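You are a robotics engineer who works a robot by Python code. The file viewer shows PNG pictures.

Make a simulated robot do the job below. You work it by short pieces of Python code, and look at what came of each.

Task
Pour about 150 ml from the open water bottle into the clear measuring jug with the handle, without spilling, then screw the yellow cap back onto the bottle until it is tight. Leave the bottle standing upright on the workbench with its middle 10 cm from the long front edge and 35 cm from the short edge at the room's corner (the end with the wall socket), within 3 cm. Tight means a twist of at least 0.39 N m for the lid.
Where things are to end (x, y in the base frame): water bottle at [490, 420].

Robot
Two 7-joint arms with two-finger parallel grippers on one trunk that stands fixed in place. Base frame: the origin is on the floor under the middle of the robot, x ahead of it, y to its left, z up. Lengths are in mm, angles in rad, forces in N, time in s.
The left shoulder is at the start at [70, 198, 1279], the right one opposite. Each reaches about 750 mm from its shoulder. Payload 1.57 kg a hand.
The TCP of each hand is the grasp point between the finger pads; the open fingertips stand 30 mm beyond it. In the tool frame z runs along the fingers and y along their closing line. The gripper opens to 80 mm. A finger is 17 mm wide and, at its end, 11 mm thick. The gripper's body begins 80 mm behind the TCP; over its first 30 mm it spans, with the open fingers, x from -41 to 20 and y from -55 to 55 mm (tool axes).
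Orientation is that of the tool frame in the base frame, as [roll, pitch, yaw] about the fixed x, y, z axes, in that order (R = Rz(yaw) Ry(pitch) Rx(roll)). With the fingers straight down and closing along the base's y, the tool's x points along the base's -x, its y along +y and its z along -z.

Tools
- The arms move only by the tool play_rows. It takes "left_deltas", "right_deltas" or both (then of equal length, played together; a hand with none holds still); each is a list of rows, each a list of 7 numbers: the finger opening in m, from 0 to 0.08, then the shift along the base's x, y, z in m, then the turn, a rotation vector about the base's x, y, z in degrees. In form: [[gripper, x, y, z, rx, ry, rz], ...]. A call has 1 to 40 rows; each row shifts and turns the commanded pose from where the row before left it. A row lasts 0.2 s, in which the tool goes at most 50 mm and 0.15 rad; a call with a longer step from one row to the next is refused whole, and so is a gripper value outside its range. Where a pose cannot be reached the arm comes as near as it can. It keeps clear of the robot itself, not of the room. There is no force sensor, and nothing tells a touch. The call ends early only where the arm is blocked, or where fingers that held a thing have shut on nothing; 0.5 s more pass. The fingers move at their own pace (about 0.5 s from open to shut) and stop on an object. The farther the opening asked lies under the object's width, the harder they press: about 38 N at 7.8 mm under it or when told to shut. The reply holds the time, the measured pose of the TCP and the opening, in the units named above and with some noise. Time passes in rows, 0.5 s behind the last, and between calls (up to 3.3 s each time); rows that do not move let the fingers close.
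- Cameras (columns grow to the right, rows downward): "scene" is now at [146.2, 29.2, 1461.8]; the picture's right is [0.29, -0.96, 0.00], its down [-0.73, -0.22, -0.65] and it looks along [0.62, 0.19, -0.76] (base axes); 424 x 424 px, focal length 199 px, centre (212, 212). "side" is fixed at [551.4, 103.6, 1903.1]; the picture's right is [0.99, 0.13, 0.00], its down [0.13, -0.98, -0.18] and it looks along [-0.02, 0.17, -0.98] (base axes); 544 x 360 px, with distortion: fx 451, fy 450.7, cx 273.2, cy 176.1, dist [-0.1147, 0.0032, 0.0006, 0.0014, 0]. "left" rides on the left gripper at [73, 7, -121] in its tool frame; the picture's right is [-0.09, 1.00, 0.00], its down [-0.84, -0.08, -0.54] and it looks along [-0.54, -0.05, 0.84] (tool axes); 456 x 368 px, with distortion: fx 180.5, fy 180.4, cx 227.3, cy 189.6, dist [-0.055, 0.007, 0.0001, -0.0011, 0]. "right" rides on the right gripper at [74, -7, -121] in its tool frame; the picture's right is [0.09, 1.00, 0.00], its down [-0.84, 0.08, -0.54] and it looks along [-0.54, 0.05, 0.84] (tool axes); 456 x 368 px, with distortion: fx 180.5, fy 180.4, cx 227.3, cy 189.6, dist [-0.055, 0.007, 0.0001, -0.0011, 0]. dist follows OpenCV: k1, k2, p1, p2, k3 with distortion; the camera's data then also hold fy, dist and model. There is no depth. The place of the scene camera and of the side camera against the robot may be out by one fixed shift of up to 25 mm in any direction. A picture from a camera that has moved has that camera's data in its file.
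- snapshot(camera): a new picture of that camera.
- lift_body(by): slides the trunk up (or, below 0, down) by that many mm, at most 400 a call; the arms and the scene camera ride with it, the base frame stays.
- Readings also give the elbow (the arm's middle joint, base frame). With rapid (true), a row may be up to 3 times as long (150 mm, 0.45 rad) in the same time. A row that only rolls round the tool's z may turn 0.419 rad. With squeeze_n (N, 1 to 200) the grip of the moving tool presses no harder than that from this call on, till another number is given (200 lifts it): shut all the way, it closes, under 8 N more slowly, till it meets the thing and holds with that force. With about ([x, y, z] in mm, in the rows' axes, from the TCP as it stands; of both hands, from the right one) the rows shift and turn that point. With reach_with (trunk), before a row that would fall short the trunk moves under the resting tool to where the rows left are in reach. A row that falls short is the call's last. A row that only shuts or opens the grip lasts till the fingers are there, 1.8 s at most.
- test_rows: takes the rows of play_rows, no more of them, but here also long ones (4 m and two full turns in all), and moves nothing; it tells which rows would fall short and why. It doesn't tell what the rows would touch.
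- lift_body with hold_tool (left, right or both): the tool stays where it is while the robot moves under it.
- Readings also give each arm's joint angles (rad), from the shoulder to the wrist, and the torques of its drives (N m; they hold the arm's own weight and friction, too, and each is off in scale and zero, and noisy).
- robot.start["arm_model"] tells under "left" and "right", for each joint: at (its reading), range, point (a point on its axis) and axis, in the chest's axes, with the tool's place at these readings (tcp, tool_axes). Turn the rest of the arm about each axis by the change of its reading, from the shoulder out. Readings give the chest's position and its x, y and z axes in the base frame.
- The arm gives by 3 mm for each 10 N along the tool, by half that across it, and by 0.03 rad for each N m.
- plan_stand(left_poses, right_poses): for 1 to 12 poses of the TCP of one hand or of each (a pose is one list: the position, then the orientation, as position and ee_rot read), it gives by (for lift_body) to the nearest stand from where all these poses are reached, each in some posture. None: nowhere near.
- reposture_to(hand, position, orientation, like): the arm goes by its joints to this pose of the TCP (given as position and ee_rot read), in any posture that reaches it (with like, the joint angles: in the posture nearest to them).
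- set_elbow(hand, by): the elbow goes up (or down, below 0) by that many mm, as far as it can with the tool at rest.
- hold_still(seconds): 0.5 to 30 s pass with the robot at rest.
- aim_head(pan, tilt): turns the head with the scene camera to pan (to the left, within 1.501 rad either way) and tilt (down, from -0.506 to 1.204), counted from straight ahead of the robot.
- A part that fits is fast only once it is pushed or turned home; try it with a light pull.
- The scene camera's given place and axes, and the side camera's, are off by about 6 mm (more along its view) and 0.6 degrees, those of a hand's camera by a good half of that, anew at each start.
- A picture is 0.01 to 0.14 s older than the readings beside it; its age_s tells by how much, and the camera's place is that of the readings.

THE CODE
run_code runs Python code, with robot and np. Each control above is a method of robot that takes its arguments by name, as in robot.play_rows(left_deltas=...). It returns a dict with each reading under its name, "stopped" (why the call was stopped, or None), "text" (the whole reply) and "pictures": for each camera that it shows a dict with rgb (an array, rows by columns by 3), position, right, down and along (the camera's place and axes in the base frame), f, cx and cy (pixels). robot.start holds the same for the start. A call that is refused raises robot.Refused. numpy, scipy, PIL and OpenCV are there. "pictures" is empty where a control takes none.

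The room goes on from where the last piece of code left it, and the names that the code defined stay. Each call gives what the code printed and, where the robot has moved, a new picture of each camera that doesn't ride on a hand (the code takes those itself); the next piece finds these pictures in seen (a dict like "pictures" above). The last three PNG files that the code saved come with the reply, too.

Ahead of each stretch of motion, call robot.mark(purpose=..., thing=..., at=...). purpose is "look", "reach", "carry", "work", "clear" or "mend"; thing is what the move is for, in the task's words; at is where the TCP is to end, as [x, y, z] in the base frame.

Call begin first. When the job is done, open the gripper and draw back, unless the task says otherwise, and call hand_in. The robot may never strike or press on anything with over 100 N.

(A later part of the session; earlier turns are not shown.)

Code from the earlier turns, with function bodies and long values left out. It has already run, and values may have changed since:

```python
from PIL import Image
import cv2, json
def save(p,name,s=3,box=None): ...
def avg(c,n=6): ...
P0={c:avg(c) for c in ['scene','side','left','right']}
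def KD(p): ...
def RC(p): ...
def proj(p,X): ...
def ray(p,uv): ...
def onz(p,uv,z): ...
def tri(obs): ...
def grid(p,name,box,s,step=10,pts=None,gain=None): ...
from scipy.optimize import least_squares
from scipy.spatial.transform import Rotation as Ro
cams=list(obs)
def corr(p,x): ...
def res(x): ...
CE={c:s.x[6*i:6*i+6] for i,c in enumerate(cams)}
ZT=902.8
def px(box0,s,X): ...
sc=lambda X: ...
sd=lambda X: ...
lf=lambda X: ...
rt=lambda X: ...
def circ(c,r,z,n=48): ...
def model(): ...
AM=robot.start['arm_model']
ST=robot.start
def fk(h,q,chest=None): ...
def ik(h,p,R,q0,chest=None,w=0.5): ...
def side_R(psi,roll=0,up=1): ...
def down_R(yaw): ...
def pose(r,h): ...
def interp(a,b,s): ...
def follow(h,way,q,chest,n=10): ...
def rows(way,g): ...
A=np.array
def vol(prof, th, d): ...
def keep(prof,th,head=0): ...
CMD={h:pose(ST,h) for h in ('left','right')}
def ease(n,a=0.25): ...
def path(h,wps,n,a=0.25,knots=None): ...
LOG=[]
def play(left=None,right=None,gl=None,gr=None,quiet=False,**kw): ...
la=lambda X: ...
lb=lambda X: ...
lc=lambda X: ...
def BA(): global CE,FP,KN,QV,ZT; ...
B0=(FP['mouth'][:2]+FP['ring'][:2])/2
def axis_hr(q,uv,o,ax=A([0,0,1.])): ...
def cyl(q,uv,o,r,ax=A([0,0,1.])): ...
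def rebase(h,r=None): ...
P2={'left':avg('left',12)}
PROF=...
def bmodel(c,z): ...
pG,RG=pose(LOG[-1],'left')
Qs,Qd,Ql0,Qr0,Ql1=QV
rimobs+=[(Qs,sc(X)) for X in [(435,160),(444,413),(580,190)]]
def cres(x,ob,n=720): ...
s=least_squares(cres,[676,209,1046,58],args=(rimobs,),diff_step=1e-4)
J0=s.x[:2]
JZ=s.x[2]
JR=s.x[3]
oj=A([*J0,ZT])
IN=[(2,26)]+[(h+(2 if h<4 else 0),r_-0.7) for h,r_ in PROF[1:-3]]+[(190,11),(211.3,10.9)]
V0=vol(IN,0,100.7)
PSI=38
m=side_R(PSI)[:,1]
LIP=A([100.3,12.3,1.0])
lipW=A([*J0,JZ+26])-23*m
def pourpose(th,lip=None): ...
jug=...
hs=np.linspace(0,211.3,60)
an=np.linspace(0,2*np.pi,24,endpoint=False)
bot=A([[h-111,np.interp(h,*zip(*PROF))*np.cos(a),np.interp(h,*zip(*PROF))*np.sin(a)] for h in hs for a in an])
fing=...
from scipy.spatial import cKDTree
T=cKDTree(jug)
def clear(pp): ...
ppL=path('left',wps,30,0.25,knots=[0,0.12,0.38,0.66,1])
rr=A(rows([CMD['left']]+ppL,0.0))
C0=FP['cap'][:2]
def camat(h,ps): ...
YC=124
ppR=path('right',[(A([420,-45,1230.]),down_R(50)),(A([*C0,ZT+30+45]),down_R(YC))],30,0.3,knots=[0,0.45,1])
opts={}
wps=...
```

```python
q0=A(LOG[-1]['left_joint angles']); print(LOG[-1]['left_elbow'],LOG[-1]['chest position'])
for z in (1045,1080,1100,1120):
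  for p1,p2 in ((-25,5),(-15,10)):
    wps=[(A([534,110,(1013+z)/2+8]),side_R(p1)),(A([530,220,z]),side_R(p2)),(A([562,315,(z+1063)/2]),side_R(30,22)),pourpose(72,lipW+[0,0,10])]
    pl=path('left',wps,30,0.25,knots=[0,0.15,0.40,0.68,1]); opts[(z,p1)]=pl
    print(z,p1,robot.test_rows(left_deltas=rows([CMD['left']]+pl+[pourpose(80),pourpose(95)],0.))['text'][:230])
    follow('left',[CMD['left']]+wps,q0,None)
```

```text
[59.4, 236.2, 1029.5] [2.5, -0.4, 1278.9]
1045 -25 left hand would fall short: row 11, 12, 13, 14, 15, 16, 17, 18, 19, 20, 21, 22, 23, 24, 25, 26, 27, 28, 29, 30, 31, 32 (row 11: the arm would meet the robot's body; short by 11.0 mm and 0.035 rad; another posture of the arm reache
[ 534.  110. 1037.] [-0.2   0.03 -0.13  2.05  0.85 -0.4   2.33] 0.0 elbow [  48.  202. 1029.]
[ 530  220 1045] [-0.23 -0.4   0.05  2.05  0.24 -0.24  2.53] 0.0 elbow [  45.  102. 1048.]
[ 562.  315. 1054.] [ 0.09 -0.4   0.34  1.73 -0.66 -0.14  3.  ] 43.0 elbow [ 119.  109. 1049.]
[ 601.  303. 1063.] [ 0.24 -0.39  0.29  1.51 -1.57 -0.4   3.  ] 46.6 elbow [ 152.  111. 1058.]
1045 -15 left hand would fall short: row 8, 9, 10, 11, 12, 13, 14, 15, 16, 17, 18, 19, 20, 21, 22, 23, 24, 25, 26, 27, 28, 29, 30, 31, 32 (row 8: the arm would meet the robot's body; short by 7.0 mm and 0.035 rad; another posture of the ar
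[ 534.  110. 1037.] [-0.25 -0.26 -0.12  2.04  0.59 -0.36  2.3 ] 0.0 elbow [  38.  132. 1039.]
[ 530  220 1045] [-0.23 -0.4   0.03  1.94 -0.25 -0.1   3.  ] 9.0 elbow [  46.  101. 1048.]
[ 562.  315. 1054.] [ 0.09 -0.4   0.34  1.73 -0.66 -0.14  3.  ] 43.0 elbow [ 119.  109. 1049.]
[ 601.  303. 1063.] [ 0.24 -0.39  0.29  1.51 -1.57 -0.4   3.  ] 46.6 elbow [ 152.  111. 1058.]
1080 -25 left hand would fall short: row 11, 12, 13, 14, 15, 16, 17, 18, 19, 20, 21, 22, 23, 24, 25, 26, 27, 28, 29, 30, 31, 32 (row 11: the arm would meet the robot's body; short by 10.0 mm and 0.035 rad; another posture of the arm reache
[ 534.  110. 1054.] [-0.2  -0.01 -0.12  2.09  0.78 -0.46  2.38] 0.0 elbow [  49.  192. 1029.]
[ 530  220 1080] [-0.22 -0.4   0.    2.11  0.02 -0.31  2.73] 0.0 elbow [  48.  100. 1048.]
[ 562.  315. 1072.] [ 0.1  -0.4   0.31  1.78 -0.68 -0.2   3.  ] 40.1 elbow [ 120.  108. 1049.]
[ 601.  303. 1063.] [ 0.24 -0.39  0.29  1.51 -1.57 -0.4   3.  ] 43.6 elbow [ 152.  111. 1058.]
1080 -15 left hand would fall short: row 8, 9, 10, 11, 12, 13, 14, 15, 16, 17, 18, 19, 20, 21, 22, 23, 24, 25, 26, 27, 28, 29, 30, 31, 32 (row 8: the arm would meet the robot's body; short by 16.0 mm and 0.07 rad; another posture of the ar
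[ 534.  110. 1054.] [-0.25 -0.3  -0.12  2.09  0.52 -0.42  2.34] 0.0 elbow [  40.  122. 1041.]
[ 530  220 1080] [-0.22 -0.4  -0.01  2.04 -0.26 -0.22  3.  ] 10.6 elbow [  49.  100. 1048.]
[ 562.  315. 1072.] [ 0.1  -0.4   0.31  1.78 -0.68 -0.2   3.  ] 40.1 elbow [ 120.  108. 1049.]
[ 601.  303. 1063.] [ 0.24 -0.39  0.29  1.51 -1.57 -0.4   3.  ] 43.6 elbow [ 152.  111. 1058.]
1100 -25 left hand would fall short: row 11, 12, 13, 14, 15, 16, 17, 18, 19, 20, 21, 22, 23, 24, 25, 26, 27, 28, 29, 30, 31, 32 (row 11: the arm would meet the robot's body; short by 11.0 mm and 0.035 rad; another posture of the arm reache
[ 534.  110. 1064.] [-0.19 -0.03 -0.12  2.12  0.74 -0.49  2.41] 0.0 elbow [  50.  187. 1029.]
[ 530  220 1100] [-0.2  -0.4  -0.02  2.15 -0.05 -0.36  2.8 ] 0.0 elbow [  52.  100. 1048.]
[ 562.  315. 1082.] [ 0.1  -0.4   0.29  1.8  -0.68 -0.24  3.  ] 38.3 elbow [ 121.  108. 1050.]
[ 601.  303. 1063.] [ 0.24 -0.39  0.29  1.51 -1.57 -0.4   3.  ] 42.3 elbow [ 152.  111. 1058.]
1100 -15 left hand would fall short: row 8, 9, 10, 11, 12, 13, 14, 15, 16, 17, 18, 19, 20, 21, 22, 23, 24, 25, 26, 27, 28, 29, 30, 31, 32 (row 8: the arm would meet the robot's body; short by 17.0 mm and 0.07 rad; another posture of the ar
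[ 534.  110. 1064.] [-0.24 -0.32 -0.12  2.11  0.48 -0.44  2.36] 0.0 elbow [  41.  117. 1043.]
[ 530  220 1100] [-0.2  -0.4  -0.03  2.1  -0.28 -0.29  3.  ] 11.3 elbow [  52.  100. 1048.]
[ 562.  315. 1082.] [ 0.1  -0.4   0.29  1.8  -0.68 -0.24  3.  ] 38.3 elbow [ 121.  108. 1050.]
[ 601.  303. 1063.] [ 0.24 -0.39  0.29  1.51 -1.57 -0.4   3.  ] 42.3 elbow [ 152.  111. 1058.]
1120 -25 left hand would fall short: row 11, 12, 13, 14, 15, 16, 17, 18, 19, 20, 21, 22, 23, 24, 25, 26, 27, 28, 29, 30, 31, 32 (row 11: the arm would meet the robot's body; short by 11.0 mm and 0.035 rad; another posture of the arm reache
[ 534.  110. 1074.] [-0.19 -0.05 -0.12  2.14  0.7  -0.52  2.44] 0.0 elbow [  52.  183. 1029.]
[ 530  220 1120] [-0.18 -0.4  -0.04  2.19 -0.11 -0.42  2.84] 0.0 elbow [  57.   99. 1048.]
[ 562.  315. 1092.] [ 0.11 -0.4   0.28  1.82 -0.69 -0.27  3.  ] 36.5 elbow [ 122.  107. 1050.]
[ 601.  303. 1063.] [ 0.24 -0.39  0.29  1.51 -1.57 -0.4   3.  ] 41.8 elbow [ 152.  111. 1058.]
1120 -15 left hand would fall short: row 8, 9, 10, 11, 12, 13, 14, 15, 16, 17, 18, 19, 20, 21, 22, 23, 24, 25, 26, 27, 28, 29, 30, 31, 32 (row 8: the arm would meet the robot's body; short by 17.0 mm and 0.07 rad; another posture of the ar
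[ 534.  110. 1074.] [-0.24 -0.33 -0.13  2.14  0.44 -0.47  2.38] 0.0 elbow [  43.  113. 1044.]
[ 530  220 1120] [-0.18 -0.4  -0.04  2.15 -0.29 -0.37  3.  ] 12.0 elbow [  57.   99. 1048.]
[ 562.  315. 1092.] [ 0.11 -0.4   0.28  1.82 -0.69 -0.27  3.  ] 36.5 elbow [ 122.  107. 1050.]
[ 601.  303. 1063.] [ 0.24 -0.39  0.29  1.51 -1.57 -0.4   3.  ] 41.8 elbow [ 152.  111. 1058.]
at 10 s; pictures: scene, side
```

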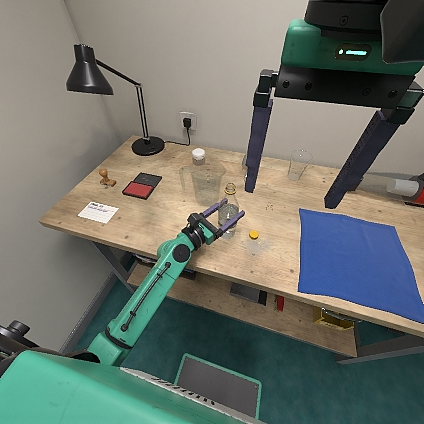

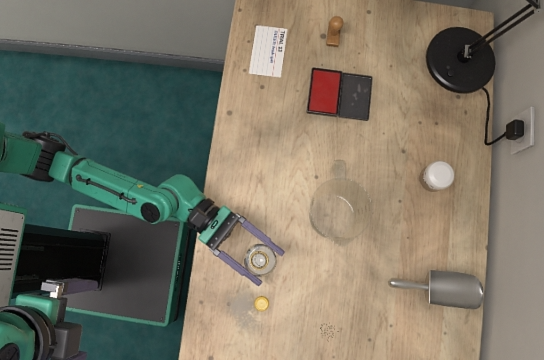

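```python
def selfm(h,q,dz,n=20):
    p,R,pts=fk(h,q); z0=pts[3][2]; rg=A(AM[h]['range'])
    for s in np.linspace(0,1,n+1)[1:]:
        qq=q.copy()
        def f(q):
            P,Q,pt=fk(h,q); return np.r_[P-p,300*Ro.from_matrix(Q@R.T).as_rotvec(),pt[3][2]-z0-s*dz,0.5*(q-qq)]
        q=least_squares(f,np.clip(q,rg[:,0]+1e-3,rg[:,1]-1e-3),bounds=(rg[:,0],rg[:,1])).x
    return q
wps=[(A([532,105,1043.]),side_R(-27)),(A([525,215,1060.]),side_R(0)),(A([560,312,1060.]),side_R(28,22)),pourpose(72,lipW+[0,0,10])]
for dz in (10,20,30,45,60,80):
    q=selfm('left',q0,dz); pts=fk('left',q)[2]; d=pts[5]-pts[4]; d/=np.linalg.norm(d)
    print('dz',dz,q.round(2),pts[3].round(),'fore yaw/pitch',np.degrees([np.arctan2(d[1],d[0]),np.arcsin(d[2])]).round(1))
    follow('left',[CMD['left']]+wps,q,None)
```

```text
dz 10 [-0.11  0.37 -0.4   1.91  0.71 -0.1   2.72] [  71.  278. 1041.] fore yaw/pitch [-12.6  -2. ]
[ 532.  105. 1043.] [-0.18  0.26 -0.3   2.02  0.61 -0.22  2.75] 0.0 elbow [  55.  255. 1035.]
[ 525.  215. 1060.] [-0.27 -0.25 -0.01  2.11  0.2  -0.28  2.71] 0.0 elbow [  34.  136. 1038.]
[ 560.  312. 1060.] [ 0.07 -0.4   0.31  1.76 -0.66 -0.15  3.  ] 35.0 elbow [ 114.  108. 1048.]
[ 601.  303. 1063.] [ 0.24 -0.39  0.29  1.51 -1.57 -0.4   3.  ] 42.8 elbow [ 152.  111. 1058.]
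dz 20 [-0.09  0.42 -0.46  1.86  0.48 -0.02  3.  ] [  76.  289. 1045.] fore yaw/pitch [-14.   -1.6]
[ 532.  105. 1043.] [-0.16  0.32 -0.36  1.98  0.39 -0.14  3.  ] 0.0 elbow [  59.  268. 1038.]
[ 525.  215. 1060.] [-0.28 -0.19 -0.05  2.07  0.03 -0.23  2.92] 0.0 elbow [  31.  150. 1035.]
[ 560.  312. 1060.] [ 0.07 -0.4   0.31  1.76 -0.66 -0.15  3.  ] 35.0 elbow [ 114.  108. 1048.]
[ 601.  303. 1063.] [ 0.24 -0.39  0.29  1.51 -1.57 -0.4   3.  ] 42.8 elbow [ 152.  111. 1058.]
dz 30 [-0.07  0.47 -0.47  1.87  0.6  -0.01  2.92] [  79.  299. 1049.] fore yaw/pitch [-15.2  -3.2]
[ 532.  105. 1043.] [-0.17  0.31 -0.34  2.    0.47 -0.17  2.91] 0.0 elbow [  57.  265. 1037.]
[ 525.  215. 1060.] [-0.27 -0.21 -0.03  2.09  0.09 -0.25  2.84] 0.0 elbow [  32.  145. 1036.]
[ 560.  312. 1060.] [ 0.07 -0.4   0.31  1.76 -0.66 -0.15  3.  ] 35.0 elbow [ 114.  108. 1048.]
[ 601.  303. 1063.] [ 0.24 -0.39  0.29  1.51 -1.57 -0.4   3.  ] 42.8 elbow [ 152.  111. 1058.]
dz 45 [ 0.07  0.68 -0.45  1.84  2.75 -0.    1.03] [ 111.  346. 1080.] fore yaw/pitch [-38.  -13.7]
[ 532.  105. 1043.] [ 0.06  0.78 -0.43  1.97  2.83  0.12  1.05] 0.0 elbow [ 108.  366. 1096.]
[ 525.  215. 1060.] [-0.25  0.58 -0.06  2.17  2.64  0.43  1.01] 0.0 elbow [  45.  334. 1069.]
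[ 560.  312. 1060.] [-0.03  0.43 -0.11  1.99  2.32  0.81  0.76] 0.0 elbow [  91.  300. 1050.]
[ 601.  303. 1063.] [ 0.29  0.41 -0.37  1.73  2.22  1.1   0.  ] 0.0 elbow [ 162.  289. 1064.]
dz 60 [ 0.12  0.75 -0.55  1.92  2.37  0.11  1.46] [ 117.  358. 1091.] fore yaw/pitch [-38.2 -15.9]
[ 532.  105. 1043.] [ 0.15  0.87 -0.57  2.03  2.48  0.24  1.45] 0.0 elbow [ 119.  379. 1111.]
[ 525.  215. 1060.] [-0.09  0.91 -0.35  2.2   2.44  0.69  1.45] 0.0 elbow [  82.  389. 1116.]
[ 560.  312. 1060.] [ 0.13  0.76 -0.42  1.98  2.41  1.07  1.02] 0.0 elbow [ 121.  362. 1096.]
[ 601.  303. 1063.] [ 0.47  0.62 -0.66  1.71  2.38  1.28  0.17] 0.0 elbow [ 187.  330. 1099.]
dz 80 [ 0.25  0.85 -0.78  1.95  2.1   0.28  1.82] [ 135.  373. 1111.] fore yaw/pitch [-41.3 -20.1]
[ 532.  105. 1043.] [ 0.31  0.96 -0.81  2.06  2.3   0.38  1.72] 0.0 elbow [ 138.  392. 1134.]
[ 525.  215. 1060.] [ 0.19  1.1  -0.7   2.2   2.42  0.87  1.67] 0.0 elbow [ 116.  412. 1155.]
[ 560.  312. 1060.] [ 0.35  0.93 -0.71  1.96  2.49  1.22  1.18] 0.0 elbow [ 147.  387. 1133.]
[ 601.  303. 1063.] [ 0.64  0.72 -0.9   1.69  2.5   1.38  0.28] 0.0 elbow [ 205.  347. 1128.]
at 10 s; pictures: none, as the robot has not moved
```

```python
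def jac(h,q):
    m_=AM[h]; R=np.eye(3); t=np.zeros(3); ps=[];ax=[]
    for i in range(7):
        p=A(m_['point'][i]); a=A(m_['axis'][i]);a=a/np.linalg.norm(a); ps.append(R@p+t); ax.append(R@a)
        Ri=cv2.Rodrigues(a*(q[i]-m_['at'][i]))[0]; t=R@(p-Ri@p)+t; R=R@Ri
    P=R@A(m_['tcp'])+t; ax=A(ax)
    return P+A(ST['chest position']),R@A(m_['tool_axes']).T,np.vstack([np.cross(ax,P-A(ps)).T,300*ax.T])
def sim(h,q,pp):
    rg=A(AM[h]['range']); out=[];em=0; q=A(q,float); sv=1e9
    for p,R in pp:
        for it in range(4):
            P,Q,J=jac(h,q); e=np.r_[p-P,300*cv2.Rodrigues(R@Q.T)[0].ravel()]
            q=np.clip(q+J.T@np.linalg.solve(J@J.T+4*np.eye(6),e),rg[:,0],rg[:,1])
        em=max(em,np.linalg.norm(e)); out.append(q); sv=min(sv,np.linalg.svd(J)[1][-1])
    return A(out),em,sv
a=pose(LOG[0],'left');b=pose(LOG[1],'left')
print(sim('left',LOG[0]['left_joint angles'],[interp(a,b,s) for s in np.linspace(0,1,10)])[0][-1],q0)
print(sim('left',ST['left_joint angles'],[interp(pose(ST,'left'),a,s) for s in np.linspace(0,1,30)])[0][-1],LOG[0]['left_joint angles'])
def sR(psi,roll=0,pitch=0): return side_R(psi)@Ro.from_euler('y',pitch,degrees=True).as_matrix()@Ro.from_euler('z',roll,degrees=True).as_matrix()
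import itertools,time
t0=time.time();out=[]
for x2,z2,p2,pi2,ro2 in itertools.product((480,525),(1050,1110),(-45,-30,-15),(-15,0,15),(0,20)):
    wps=[(A([(536*2+x2)/3,112,1043.]),sR((-60+p2)/3,ro2/4,pi2/3)),(A([x2,215,z2]),sR(p2,ro2,pi2)),(A([555,315,1063.]),sR(15,22+ro2,pi2/2)),pourpose(72,lipW+[0,0,10])]
    pl=path('left',wps,30,0.25,knots=[0,0.14,0.38,0.68,1]); qs,em,sv=sim('left',q0,pl)
    if em<3: print((x2,z2,p2,pi2,ro2),qs[-1].round(2),'min q2',qs[:,1].min().round(2),'sv',round(sv,1),'maxstep',np.abs(np.diff(qs,axis=0)).max().round(2))
print(time.time()-t0)
```

```text
[-0.146  0.202 -0.228  1.949  1.054 -0.299  2.279] [-0.154  0.171 -0.202  1.957  1.073 -0.333  2.236]
[-0.563  0.473 -0.028  2.28   1.61  -0.218  1.919] [-0.56, 0.513, -0.044, 2.285, 1.618, -0.178, 1.93]
(480, 1050, -45, 15, 0) [ 0.38  0.54 -0.52  1.72  2.31  1.21  0.09] min q2 0.18 sv 31.6 maxstep 0.5
(480, 1050, -30, 15, 0) [ 0.38  0.53 -0.51  1.72  2.3   1.2   0.09] min q2 0.17 sv 20.1 maxstep 0.39
(480, 1050, -30, 15, 20) [ 0.42  0.58 -0.58  1.72  2.34  1.24  0.13] min q2 0.17 sv 2.8 maxstep 0.7
(480, 1050, -15, 15, 0) [ 0.34  0.48 -0.45  1.73  2.27  1.16  0.05] min q2 0.14 sv 23.1 maxstep 0.34
(480, 1110, -30, 15, 0) [ 0.39  0.55 -0.54  1.72  2.32  1.22  0.1 ] min q2 0.17 sv 17.6 maxstep 0.37
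(525, 1050, -30, 15, 0) [ 0.38  0.54 -0.52  1.72  2.31  1.21  0.1 ] min q2 0.17 sv 20.9 maxstep 0.33
(525, 1050, -30, 15, 20) [ 0.32  0.46 -0.42  1.73  2.25  1.14  0.04] min q2 0.17 sv 16.3 maxstep 0.4
(525, 1050, -15, 15, 0) [ 0.34  0.49 -0.45  1.73  2.27  1.16  0.05] min q2 0.14 sv 22.5 maxstep 0.32
1.981597661972046
at 10 s; pictures: none, as the robot has not moved
```

```python
for pi2,p2 in itertools.product((8,12,16),(-15,-25)):
    wps=[(A([532,112,1043.]),sR((-60+p2)/3,0,pi2/2)),(A([525,215,1056.]),sR(p2,0,pi2)),(A([555,315,1063.]),sR(20,22,pi2/3)),pourpose(72,lipW+[0,0,10])]
    pl=path('left',wps,32,0.22,knots=[0,0.14,0.38,0.68,1]); qs,em,sv=sim('left',q0,pl); opts[(pi2,p2)]=pl
    print((pi2,p2),round(em,1),qs[-1].round(2),'min q2',qs[:,1].min().round(2),'sv',round(sv,1),'maxstep',np.abs(np.diff(qs,axis=0)).max().round(2),np.min(clear(pl)[4:],0),[c[2] for c in clear(pl)[:5]])
    print('   ',robot.test_rows(left_deltas=rows([CMD['left']]+pl+[pourpose(80),pourpose(95)],0.),right_deltas=rows([CMD['right']]+ppR+ppR[-1:]*4,0.05))['text'][:200])
pl=opts[(16,-15)]
qs,em,sv=sim('left',q0,pl); print(qs.round(2))
keepc=dict(CMD); CMD['left']=pourpose(89); q1=sim('left',qs[-1],[pourpose(80),pourpose(89)])[0][-1]
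for S,ps in (((470,120),-25),((470,120),-10),((480,100),-30)):
    CMD['left']=pourpose(89)
    pb=path('left',[pourpose(70,lipW+[0,0,14]),(A([550,300,1063.]),sR(22,20)),(A([S[0]+5,S[1]+15,1045.]),sR(ps)),(A([*S,1013.]),sR(ps))],32)
    qb,em,sv=sim('left',q1,pb); print(S,ps,qb[-1].round(2),em,sv,qb[:,1].min())
    CMD['left']=pb[-1]
    pb=path('left',[(A([S[0]+5,S[1]+15,1040.]),sR(ps)),(A([490,405,1040.]),sR(ps+20)),(A([490,420,1013.]),sR(ps+20))],20)
    qb,em,sv=sim('left',qb[-1],pb); print('  ',qb[-1].round(2),em,sv,qb[:,1].min())
CMD.update(keepc)
```

```text
(8, -15) 600.4 [ 0.21 -0.4   0.34  1.77  1.85  0.36 -0.46] min q2 -0.4 sv 27.5 maxstep 2.08 [15 16 22] [1, 4, 9, 16, 22]
    left hand would fall short: row 19, 20, 21, 22, 23, 24, 25, 26, 27, 28, 29, 30, 31, 32, 33, 34 (row 19: the arm would meet the robot's body; short by 6.0 mm and 0.052 rad; another posture of the arm r
(8, -25) 15.4 [ 0.42  0.58 -0.58  1.72  2.34  1.24  0.13] min q2 0.17 sv 12.7 maxstep 0.49 [15 16 22] [1, 4, 9, 16, 22]
    every row is in reach
(12, -15) 0.4 [ 0.35  0.51 -0.48  1.72  2.28  1.18  0.07] min q2 0.16 sv 10.3 maxstep 0.43 [15 16 22] [1, 4, 9, 15, 22]
    every row is in reach
(12, -25) 0.1 [ 0.47  0.62 -0.66  1.71  2.38  1.28  0.17] min q2 0.17 sv 13.8 maxstep 0.54 [15 16 22] [1, 4, 9, 15, 22]
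    every row is in reach
(16, -15) 0.0 [ 0.35  0.5  -0.47  1.72  2.28  1.18  0.07] min q2 0.17 sv 12.3 maxstep 0.3 [15 16 21] [1, 4, 9, 15, 21]
    every row is in reach
(16, -25) 0.0 [ 0.39  0.55 -0.54  1.72  2.32  1.22  0.1 ] min q2 0.17 sv 13.8 maxstep 0.38 [15 16 21] [1, 4, 9, 15, 21]
    every row is in reach
[[-0.15  0.17 -0.2   1.95  1.08 -0.33  2.23]
 [-0.16  0.17 -0.2   1.96  1.08 -0.32  2.23]
 [-0.16  0.17 -0.2   1.97  1.1  -0.29  2.21]
 [-0.17  0.19 -0.21  1.99  1.13 -0.26  2.19]
 [-0.18  0.22 -0.21  2.    1.18 -0.21  2.16]
 [-0.18  0.29 -0.23  2.01  1.29 -0.12  2.1 ]
 [-0.17  0.4  -0.28  2.02  1.42 -0.    2.06]
 [-0.12  0.59 -0.39  2.03  1.49  0.2   2.11]
 [-0.13  0.64 -0.41  2.02  1.4   0.28  2.22]
 [-0.14  0.69 -0.42  2.01  1.35  0.35  2.31]
 [-0.15  0.73 -0.43  2.    1.31  0.42  2.38]
 [-0.16  0.77 -0.42  1.98  1.28  0.48  2.44]
 [-0.18  0.77 -0.39  1.98  1.29  0.49  2.42]
 [-0.25  0.7  -0.26  2.03  1.42  0.4   2.2 ]
 [-0.28  0.61 -0.14  2.06  1.61  0.31  1.93]
 [-0.29  0.58 -0.05  2.07  1.87  0.29  1.63]
 [-0.26  0.64 -0.06  2.06  2.04  0.39  1.46]
 [-0.23  0.68 -0.08  2.05  2.14  0.48  1.34]
 [-0.18  0.69 -0.11  2.04  2.2   0.57  1.23]
 [-0.13  0.67 -0.14  2.02  2.24  0.66  1.12]
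 [-0.08  0.64 -0.18  2.    2.25  0.75  1.01]
 [-0.03  0.65 -0.21  1.99  2.3   0.8   0.88]
 [ 0.02  0.65 -0.25  1.97  2.33  0.86  0.75]
 [ 0.07  0.65 -0.28  1.95  2.35  0.91  0.63]
 [ 0.12  0.63 -0.32  1.92  2.36  0.97  0.52]
 [ 0.17  0.61 -0.35  1.89  2.36  1.02  0.41]
 [ 0.22  0.59 -0.38  1.85  2.35  1.06  0.31]
 [ 0.26  0.56 -0.41  1.81  2.33  1.1   0.22]
 [ 0.3   0.54 -0.44  1.78  2.31  1.14  0.16]
 [ 0.33  0.52 -0.46  1.75  2.3   1.16  0.11]
 [ 0.35  0.51 -0.47  1.73  2.28  1.17  0.08]
 [ 0.35  0.5  -0.47  1.72  2.28  1.18  0.07]]
(470, 120) -25 [-0.34  0.68 -0.2   2.14  2.52  0.06  1.17] 9.81946845942566e-07 71.53460587511394 0.49776518847137624
   [-0.48  0.71  0.44  1.73  2.57 -0.31  1.37] 4.1669206991657715e-07 71.89765348137924 0.6935568588061752
(470, 120) -10 [-0.39  0.47 -0.28  2.22  2.22  0.34  1.21] 6.523842454148295e-07 55.99233937331468 0.4711322138892983
   [-0.49  0.61  0.36  1.93  2.3   0.11  1.53] 9.209998696568511e-07 57.55095652651801 0.48761641610594847
(480, 100) -30 [-0.21  0.73 -0.3   2.07  2.62  0.01  1.12] 1.254704395978728e-06 75.86765929872529 0.4990859736864599
   [-0.47  0.78  0.42  1.64  2.68 -0.43  1.31] 3.812400891537146e-07 76.26125037199637 0.7450015280129672
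at 10 s; pictures: scene, side
```

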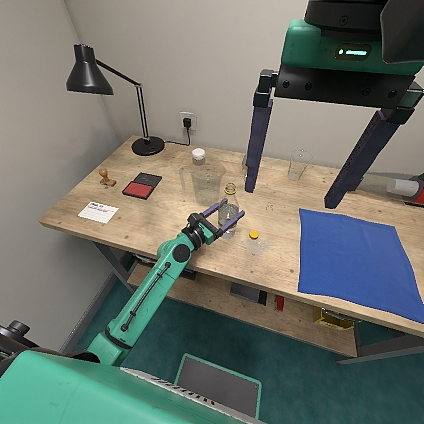

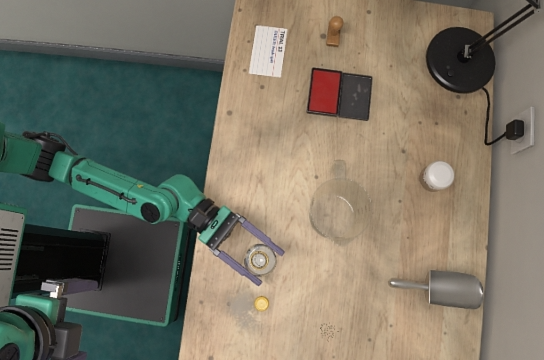

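```python
pi2,p2=16,-16
wps=[(A([532,112,1045.]),sR((-60+p2)/3,0,pi2/2)),(A([525,215,1058.]),sR(p2,0,pi2)),(A([555,315,1066.]),sR(20,22,pi2/3)),pourpose(72,lipW+[0,0,14])]
pl=path('left',wps,36,0.22,knots=[0,0.14,0.38,0.68,1])
ppR=path('right',[(A([420,-55,1240.]),down_R(55)),(A([*C0,ZT+30+45]),down_R(YC))],36,0.3,knots=[0,0.45,1])
gr=list(np.r_[[0.08]*10,[0.05]*26])
t=robot.test_rows(left_deltas=rows([CMD['left']]+pl,0.),right_deltas=rows([CMD['right']]+ppR,gr))['text'];print(t)
if 'every row' in t:
    robot.mark(purpose='carry',thing='water bottle',at=[float(v) for v in pl[-1][0]])
    r=play(left=pl,right=ppR,gr=gr)
    P3={c:avg(c,10) for c in cams}
    grid(P3['left'],'a.png',(100,0,360,270),5,10)
    JM=np.vstack([circ(J0,47.5,ZT),circ(J0,JR,JZ,90),circ(C0,15.3,ZT+11.5)])
    grid(P3['right'],'b.png',(0,100,300,368),5,10,proj(corr(P3['right'],CE['right']),JM))
    grid(P3['side'],'c.png',(240,90,400,260),6,10)
```

```text
every row is in reach
left t 18.0 pos [ 602.3  303.1 1067.2] err [ 1.  -0.2  0.2] [-0.07  0.38 -0.19] w 59.8 
  q [0.34, 0.504, -0.454, 1.761, 2.292, 1.18, 0.033] tq [10.37, 1.68, 5.35, 5.98, -1.24, -0.53, -0.1]
right t 18.0 pos [548.2   0.5 977.5] err [-0.9  0.5  0.6] [ 0.05 -0.08  0.02] w 49.9 
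  q [1.473, 0.065, -1.749, 1.045, 1.576, -1.361, -1.176] tq [15.2, 0.2, 5.42, -0.81, -0.67, -0.17, 0.06]
at 18 s; pictures: scene, side, a.png, b.png, c.png
```

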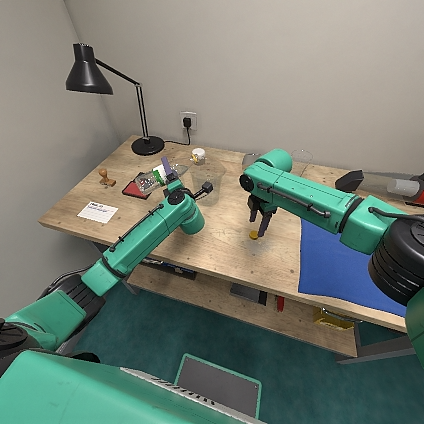

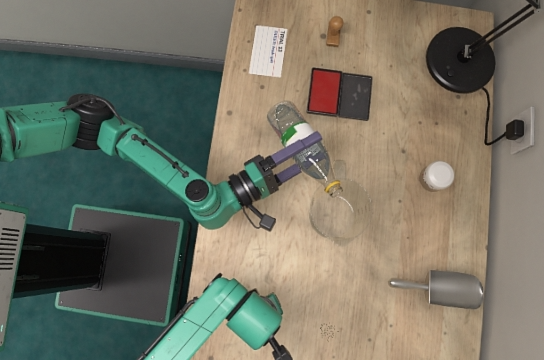

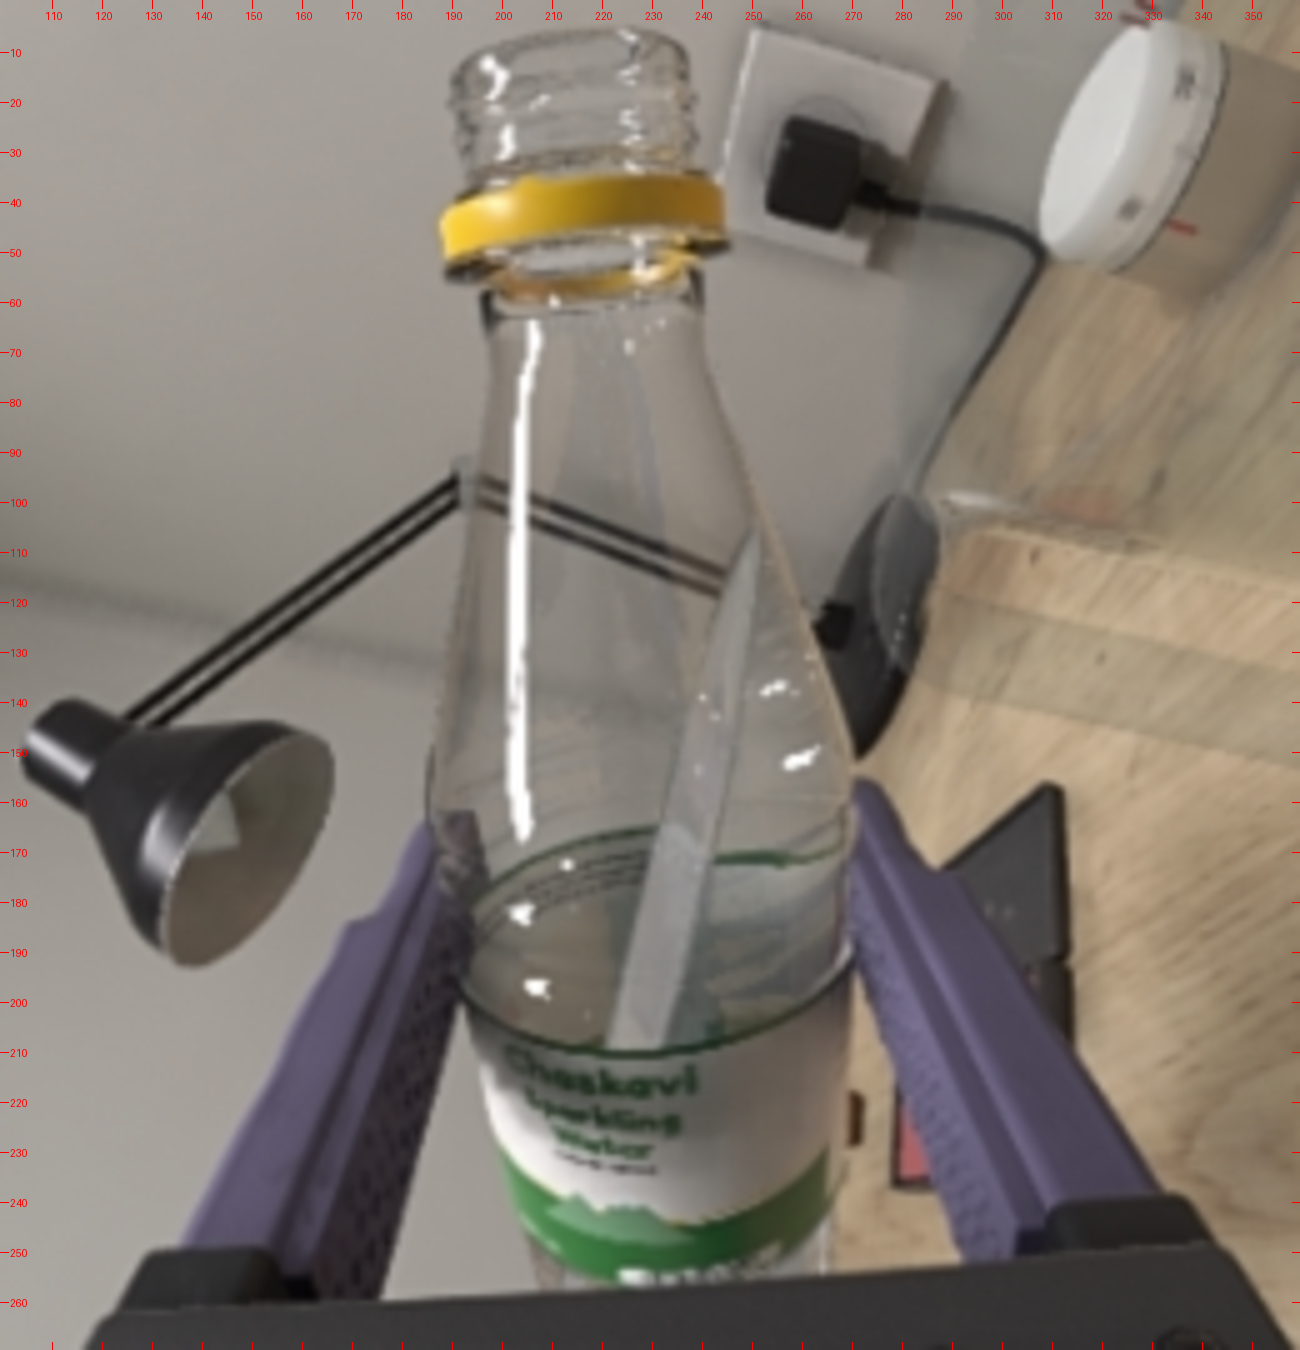

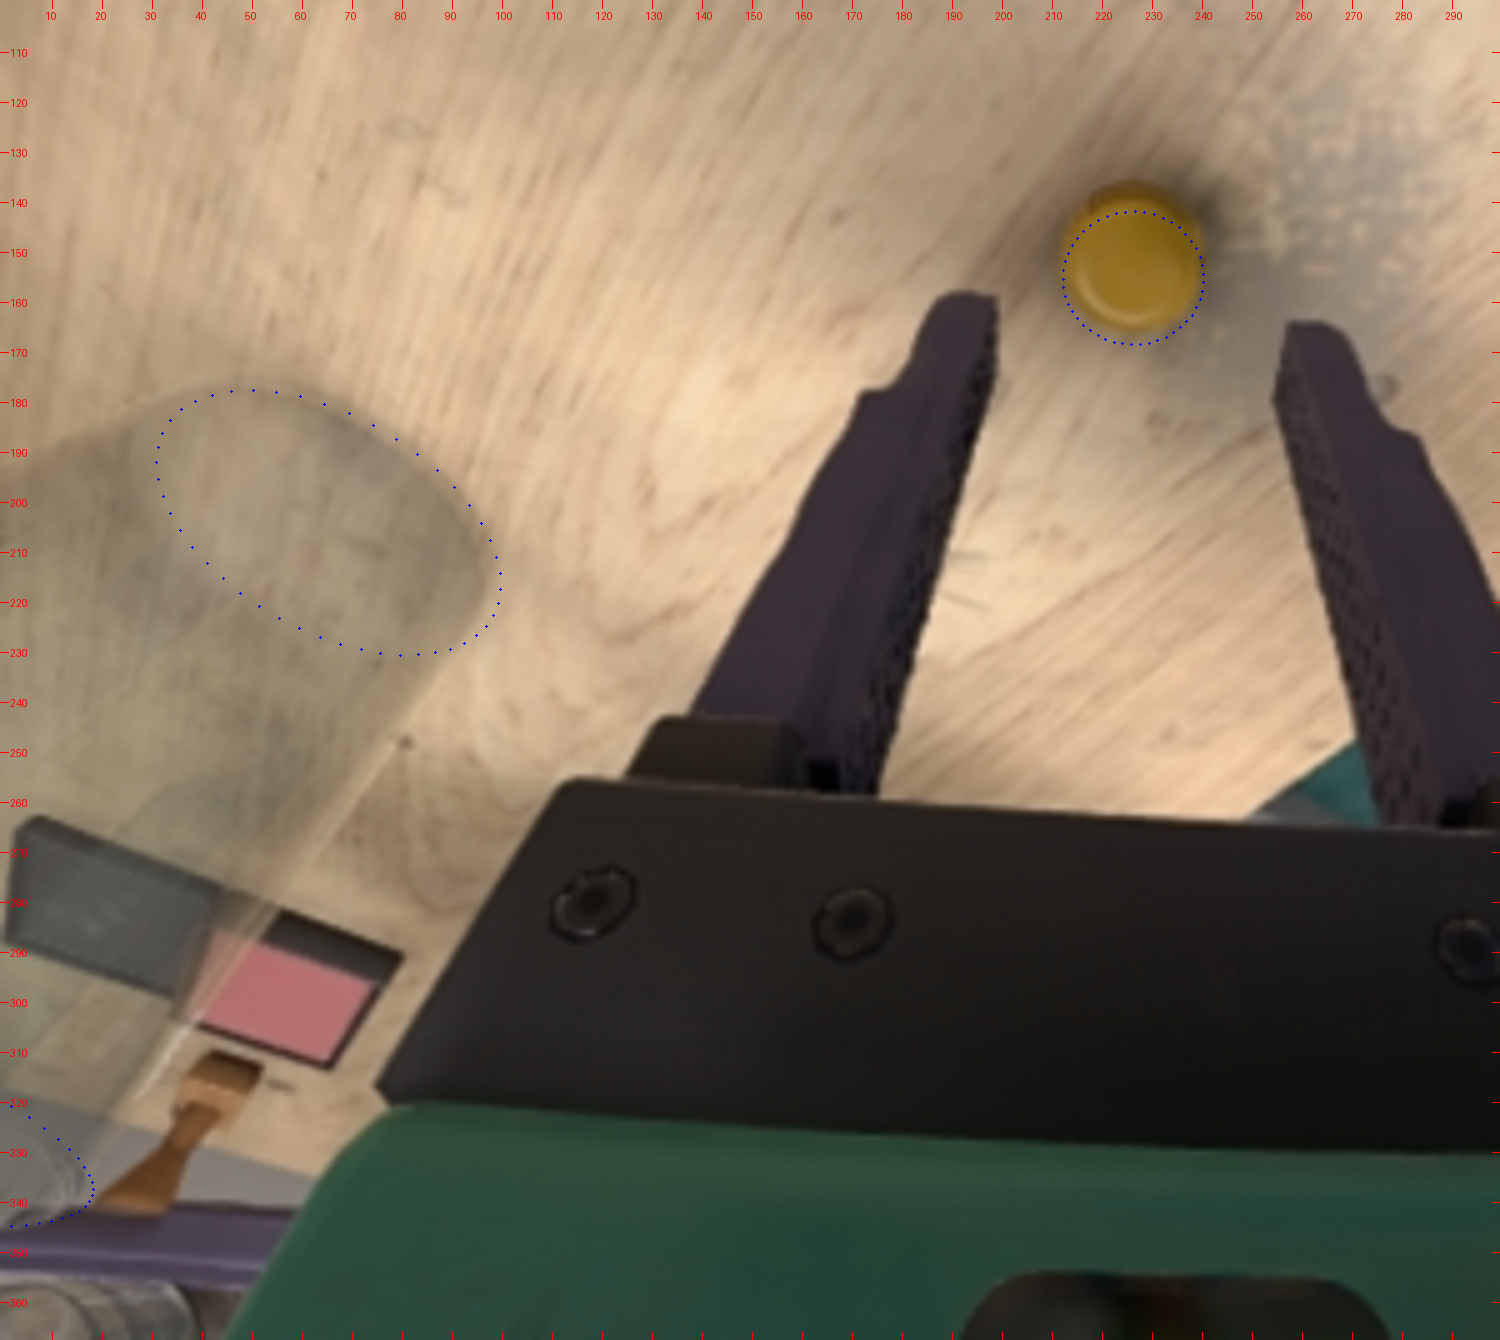

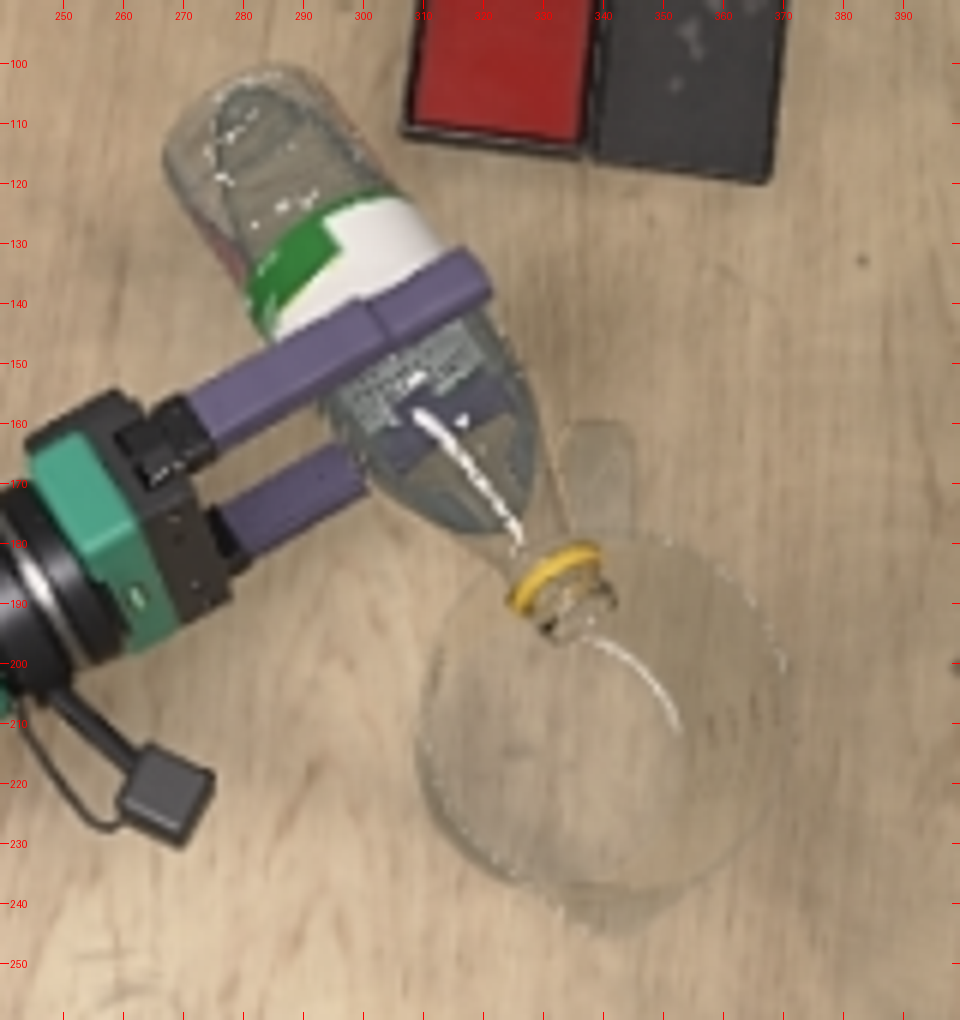

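```python
def toolof(h,p):
    p0,R0=pose(ST,h); D=RC(p).T@RC(P0[h]); return p['position']-D@(P0[h]['position']-p0), D@R0
# bottle pose in camera-tied tool frame, from the grasp picture
l2=lambda X:px((130,0),5,X); l3=lambda X:px((100,0),5,X)
Q2=corr(P2['left'],CE['left']); T2=toolof('left',P2['left'])
sil=[((301,85),None),((540,62),None),((342,355),None),((556,345),None),((324,520),None),((612,500),None),((304,660),None),((668,640),None),((282,800),None),((700,770),None),((345,1130),None),((692,1080),None),((372,1225),None),((684,1190),None)]
ringsil=[(294,235),(576,205)]
lab=[(520,827),(400,853),(640,848),(510,1054),(400,1042),(620,1030),(330,1005),(690,975)]
def bf(x):
    ax=A([x[3],x[4],1]);ax/=np.linalg.norm(ax); o=A(x[:3])-111*ax; r=[]
    def hr(uv):
        d=ray(Q2,uv); n=np.cross(d,ax); n/=np.linalg.norm(n); w=Q2['position']-o
        return np.linalg.lstsq(np.c_[d,-ax],-w,rcond=None)[0][1],w@n
    for X,_ in sil:
        h,rr_=hr(l2(X)); r.append(abs(rr_)-np.interp(h,*zip(*PROF)))
    for X in ringsil:
        h,rr_=hr(l2(X)); r+=[2*(abs(rr_)-15.3),2*(h-198.6)]
    for X in lab:
        d=ray(Q2,l2(X)); w=Q2['position']-o; v=w+d*(110.8-w@ax)/(d@ax)-110.8*ax; r.append(np.linalg.norm(v)-31.5)
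    return np.r_[r,x[3:]*60]
s=least_squares(bf,[*B0,ZT+111,0,0]); print(s.x,s.fun.round(1))
axw=A([s.x[3],s.x[4],1]);axw/=np.linalg.norm(axw)
BAX=T2[1].T@axw; BO=T2[1].T@(s.x[:3]-111*axw-T2[0]); print(BO,BAX,T2[0],pG)
def bframe(p):
    t,R=toolof('left',p); return t+R@BO,R@BAX
def waterline(p,d):
    o,ax=bframe(p); th=np.arccos(ax[2]); low=ax*ax[2]-A([0,0,1.]); low/=np.linalg.norm(low); sdv=np.cross(ax,low)
    h=np.linspace(3,211,210); r_=np.interp(h,*zip(*IN)); s_=(h*np.cos(th)-d)/np.sin(th); k=np.abs(s_)<r_
    h,r_,s_=h[k],r_[k],s_[k]; w=np.sqrt(r_*r_-s_*s_); c=o+h[:,None]*ax+s_[:,None]*low
    if sdv@(p['position']-o)<0: sdv=-sdv
    return c+w[:,None]*sdv,c-w[:,None]*sdv
from scipy.optimize import brentq
def tilt(p): return np.degrees(np.arccos(bframe(p)[1][2]))
def level(p,uv,side):
    q=corr(p,CE['left']); o,ax=bframe(p); d=ray(q,uv); ts=np.linspace(50,260,4201); X=q['position']+ts[:,None]*d-o
    h=X@ax; ins=np.where(np.linalg.norm(X-h[:,None]*ax,axis=1)<np.interp(h,*zip(*IN)))[0]; x=X[ins[0 if side=='n' else -1]]
    return round(x[2],1),round(vol(IN,tilt(p),x[2]))
p=P3['left'];print('tilt',tilt(p))
for X,sd_ in [((664,1040),'n'),((692,930),'n'),((720,800),'n'),((742,680),'n'),((607,1045),'f'),((640,910),'f'),((680,740),'f'),((712,640),'f')]: print(X,sd_,level(p,l3(X),sd_))
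o,ax=bframe(p); print('lip',o+211.3*ax-A([*J0,JZ]))
def wl(p,V):
    d=brentq(lambda d:vol(IN,tilt(p),d)-V,-60,220); a,b=waterline(p,d); return np.vstack([a[::3],b[::3]])
grid(P3['left'],'a.png',(180,0,290,230),6,10,proj(corr(p,CE['left']),wl(p,V0)))
grid(P3['side'],'c.png',(260,95,380,250),7,10,proj(Qd,np.vstack([wl(p,V0),circ(J0,JR,JZ),o+211.3*ax])))
```

```text
[ 538.455   91.643 1012.962   -0.015    0.005] [-0.2 -0.6 -1.  -0.9 -1.1 -0.5 -1.6  0.  -0.5 -0.6  0.  -1.  -0.5 -1.2
 -0.4  0.7 -1.1  0.8  0.5 -0.4  0.1  0.7  0.   1.  -0.3  0.2 -0.9  0.3]
[-111.073   -0.624    2.599] [ 1.     0.009 -0.022] [ 538.533   92.051 1013.066] [ 537.4   93.  1012.9]
tilt 72.62523630565029
(664, 1040) n (np.float64(32.3), 293)
(692, 930) n (np.float64(32.8), 297)
(720, 800) n (np.float64(33.2), 300)
(742, 680) n (np.float64(33.4), 302)
(607, 1045) f (np.float64(31.2), 284)
(640, 910) f (np.float64(31.3), 285)
(680, 740) f (np.float64(32.1), 291)
(712, 640) f (np.float64(31.9), 290)
lip [-16.142  17.795  49.199]
at 18 s; pictures: a.png, c.png
```

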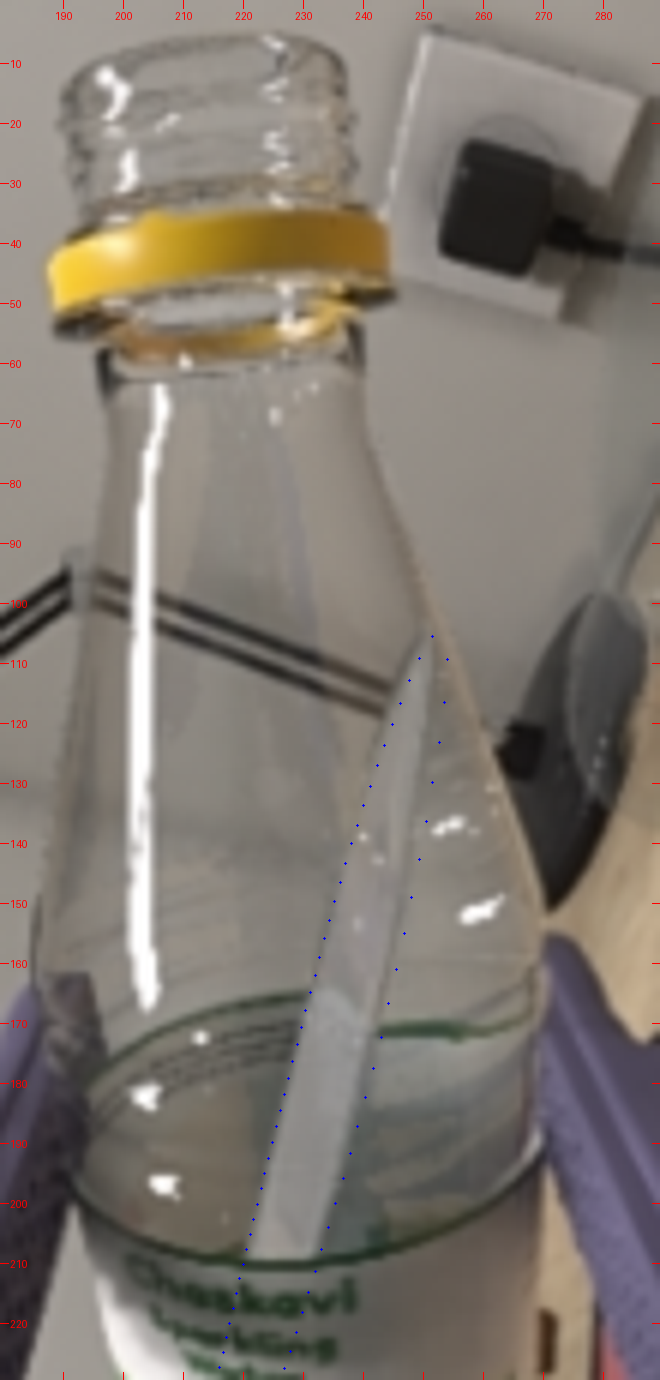

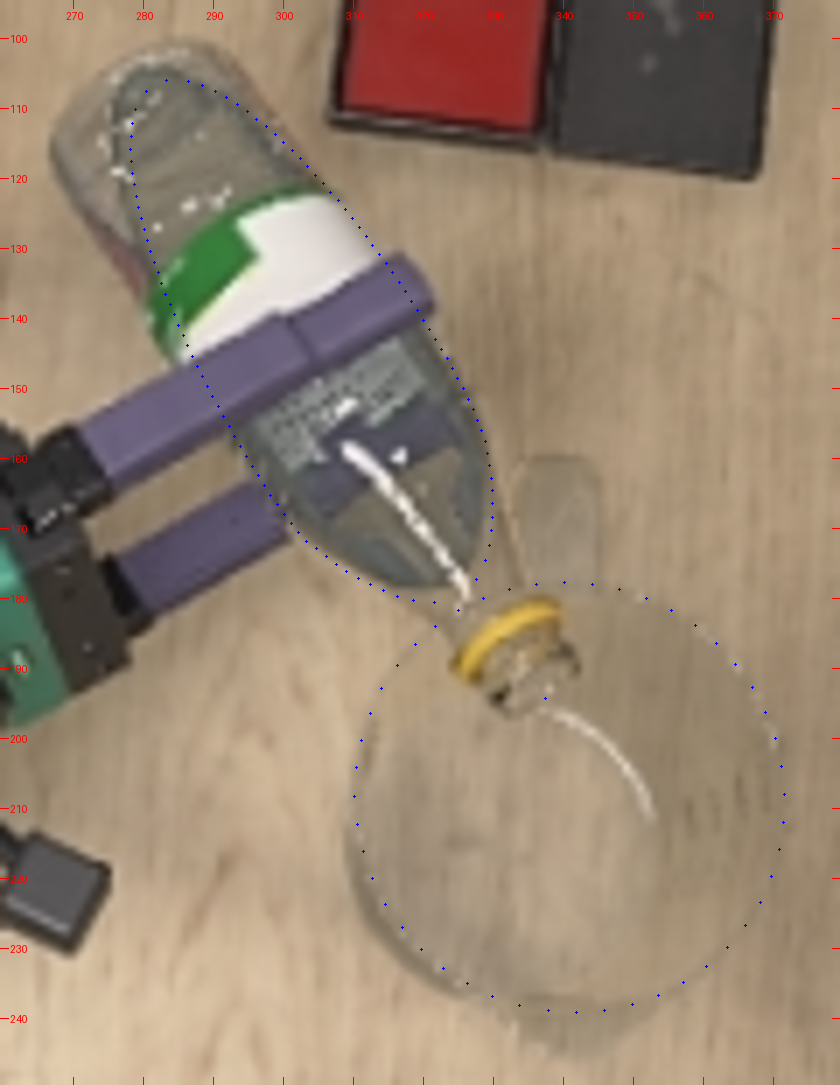

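```python
ths=[72.5,73.7,75.3,77,78.6,80,81.1,82,82.7,83.3,83.9,84.5,85,85.5,85.9,86.25,86.5]
pl=[pourpose(t,lipW+[0,0,14*max(0,(83-t)/11)]) for t in ths]
robot.mark(purpose='work',thing='water bottle',at=[float(v) for v in pourpose(89)[0]])
r=play(left=pl+pl[-1:]*3)
a=robot.snapshot(camera='left'); pa=a['pictures']['left']
P4={c:avg(c,8) for c in ['left','right','side']}
print(tilt(P4['left']))
i1=grid(pa,None,(170,0,330,230),5,10); i2=grid(P4['left'],None,(170,0,330,230),5,10)
Image.fromarray(np.hstack([A(i1),A(i2)])).save('a.png')
grid(P4['right'],'b.png',(0,160,130,290),9,10)
grid(P4['side'],'c.png',(240,90,400,260),6,10)
```

```text
left t 22.0 pos [ 601.7  304.3 1077. ] err [ 1.5 -0.3 -1.5] [ 0.07  0.29 -0.04] w 59.8 
  q [0.382, 0.56, -0.501, 1.784, 2.349, 1.229, -0.213] tq [9.4, 2.54, 5.87, 5.84, -1.19, -0.48, -0.07]
87.13093041090684
at 28 s; pictures: scene, side, a.png, b.png, c.png
```

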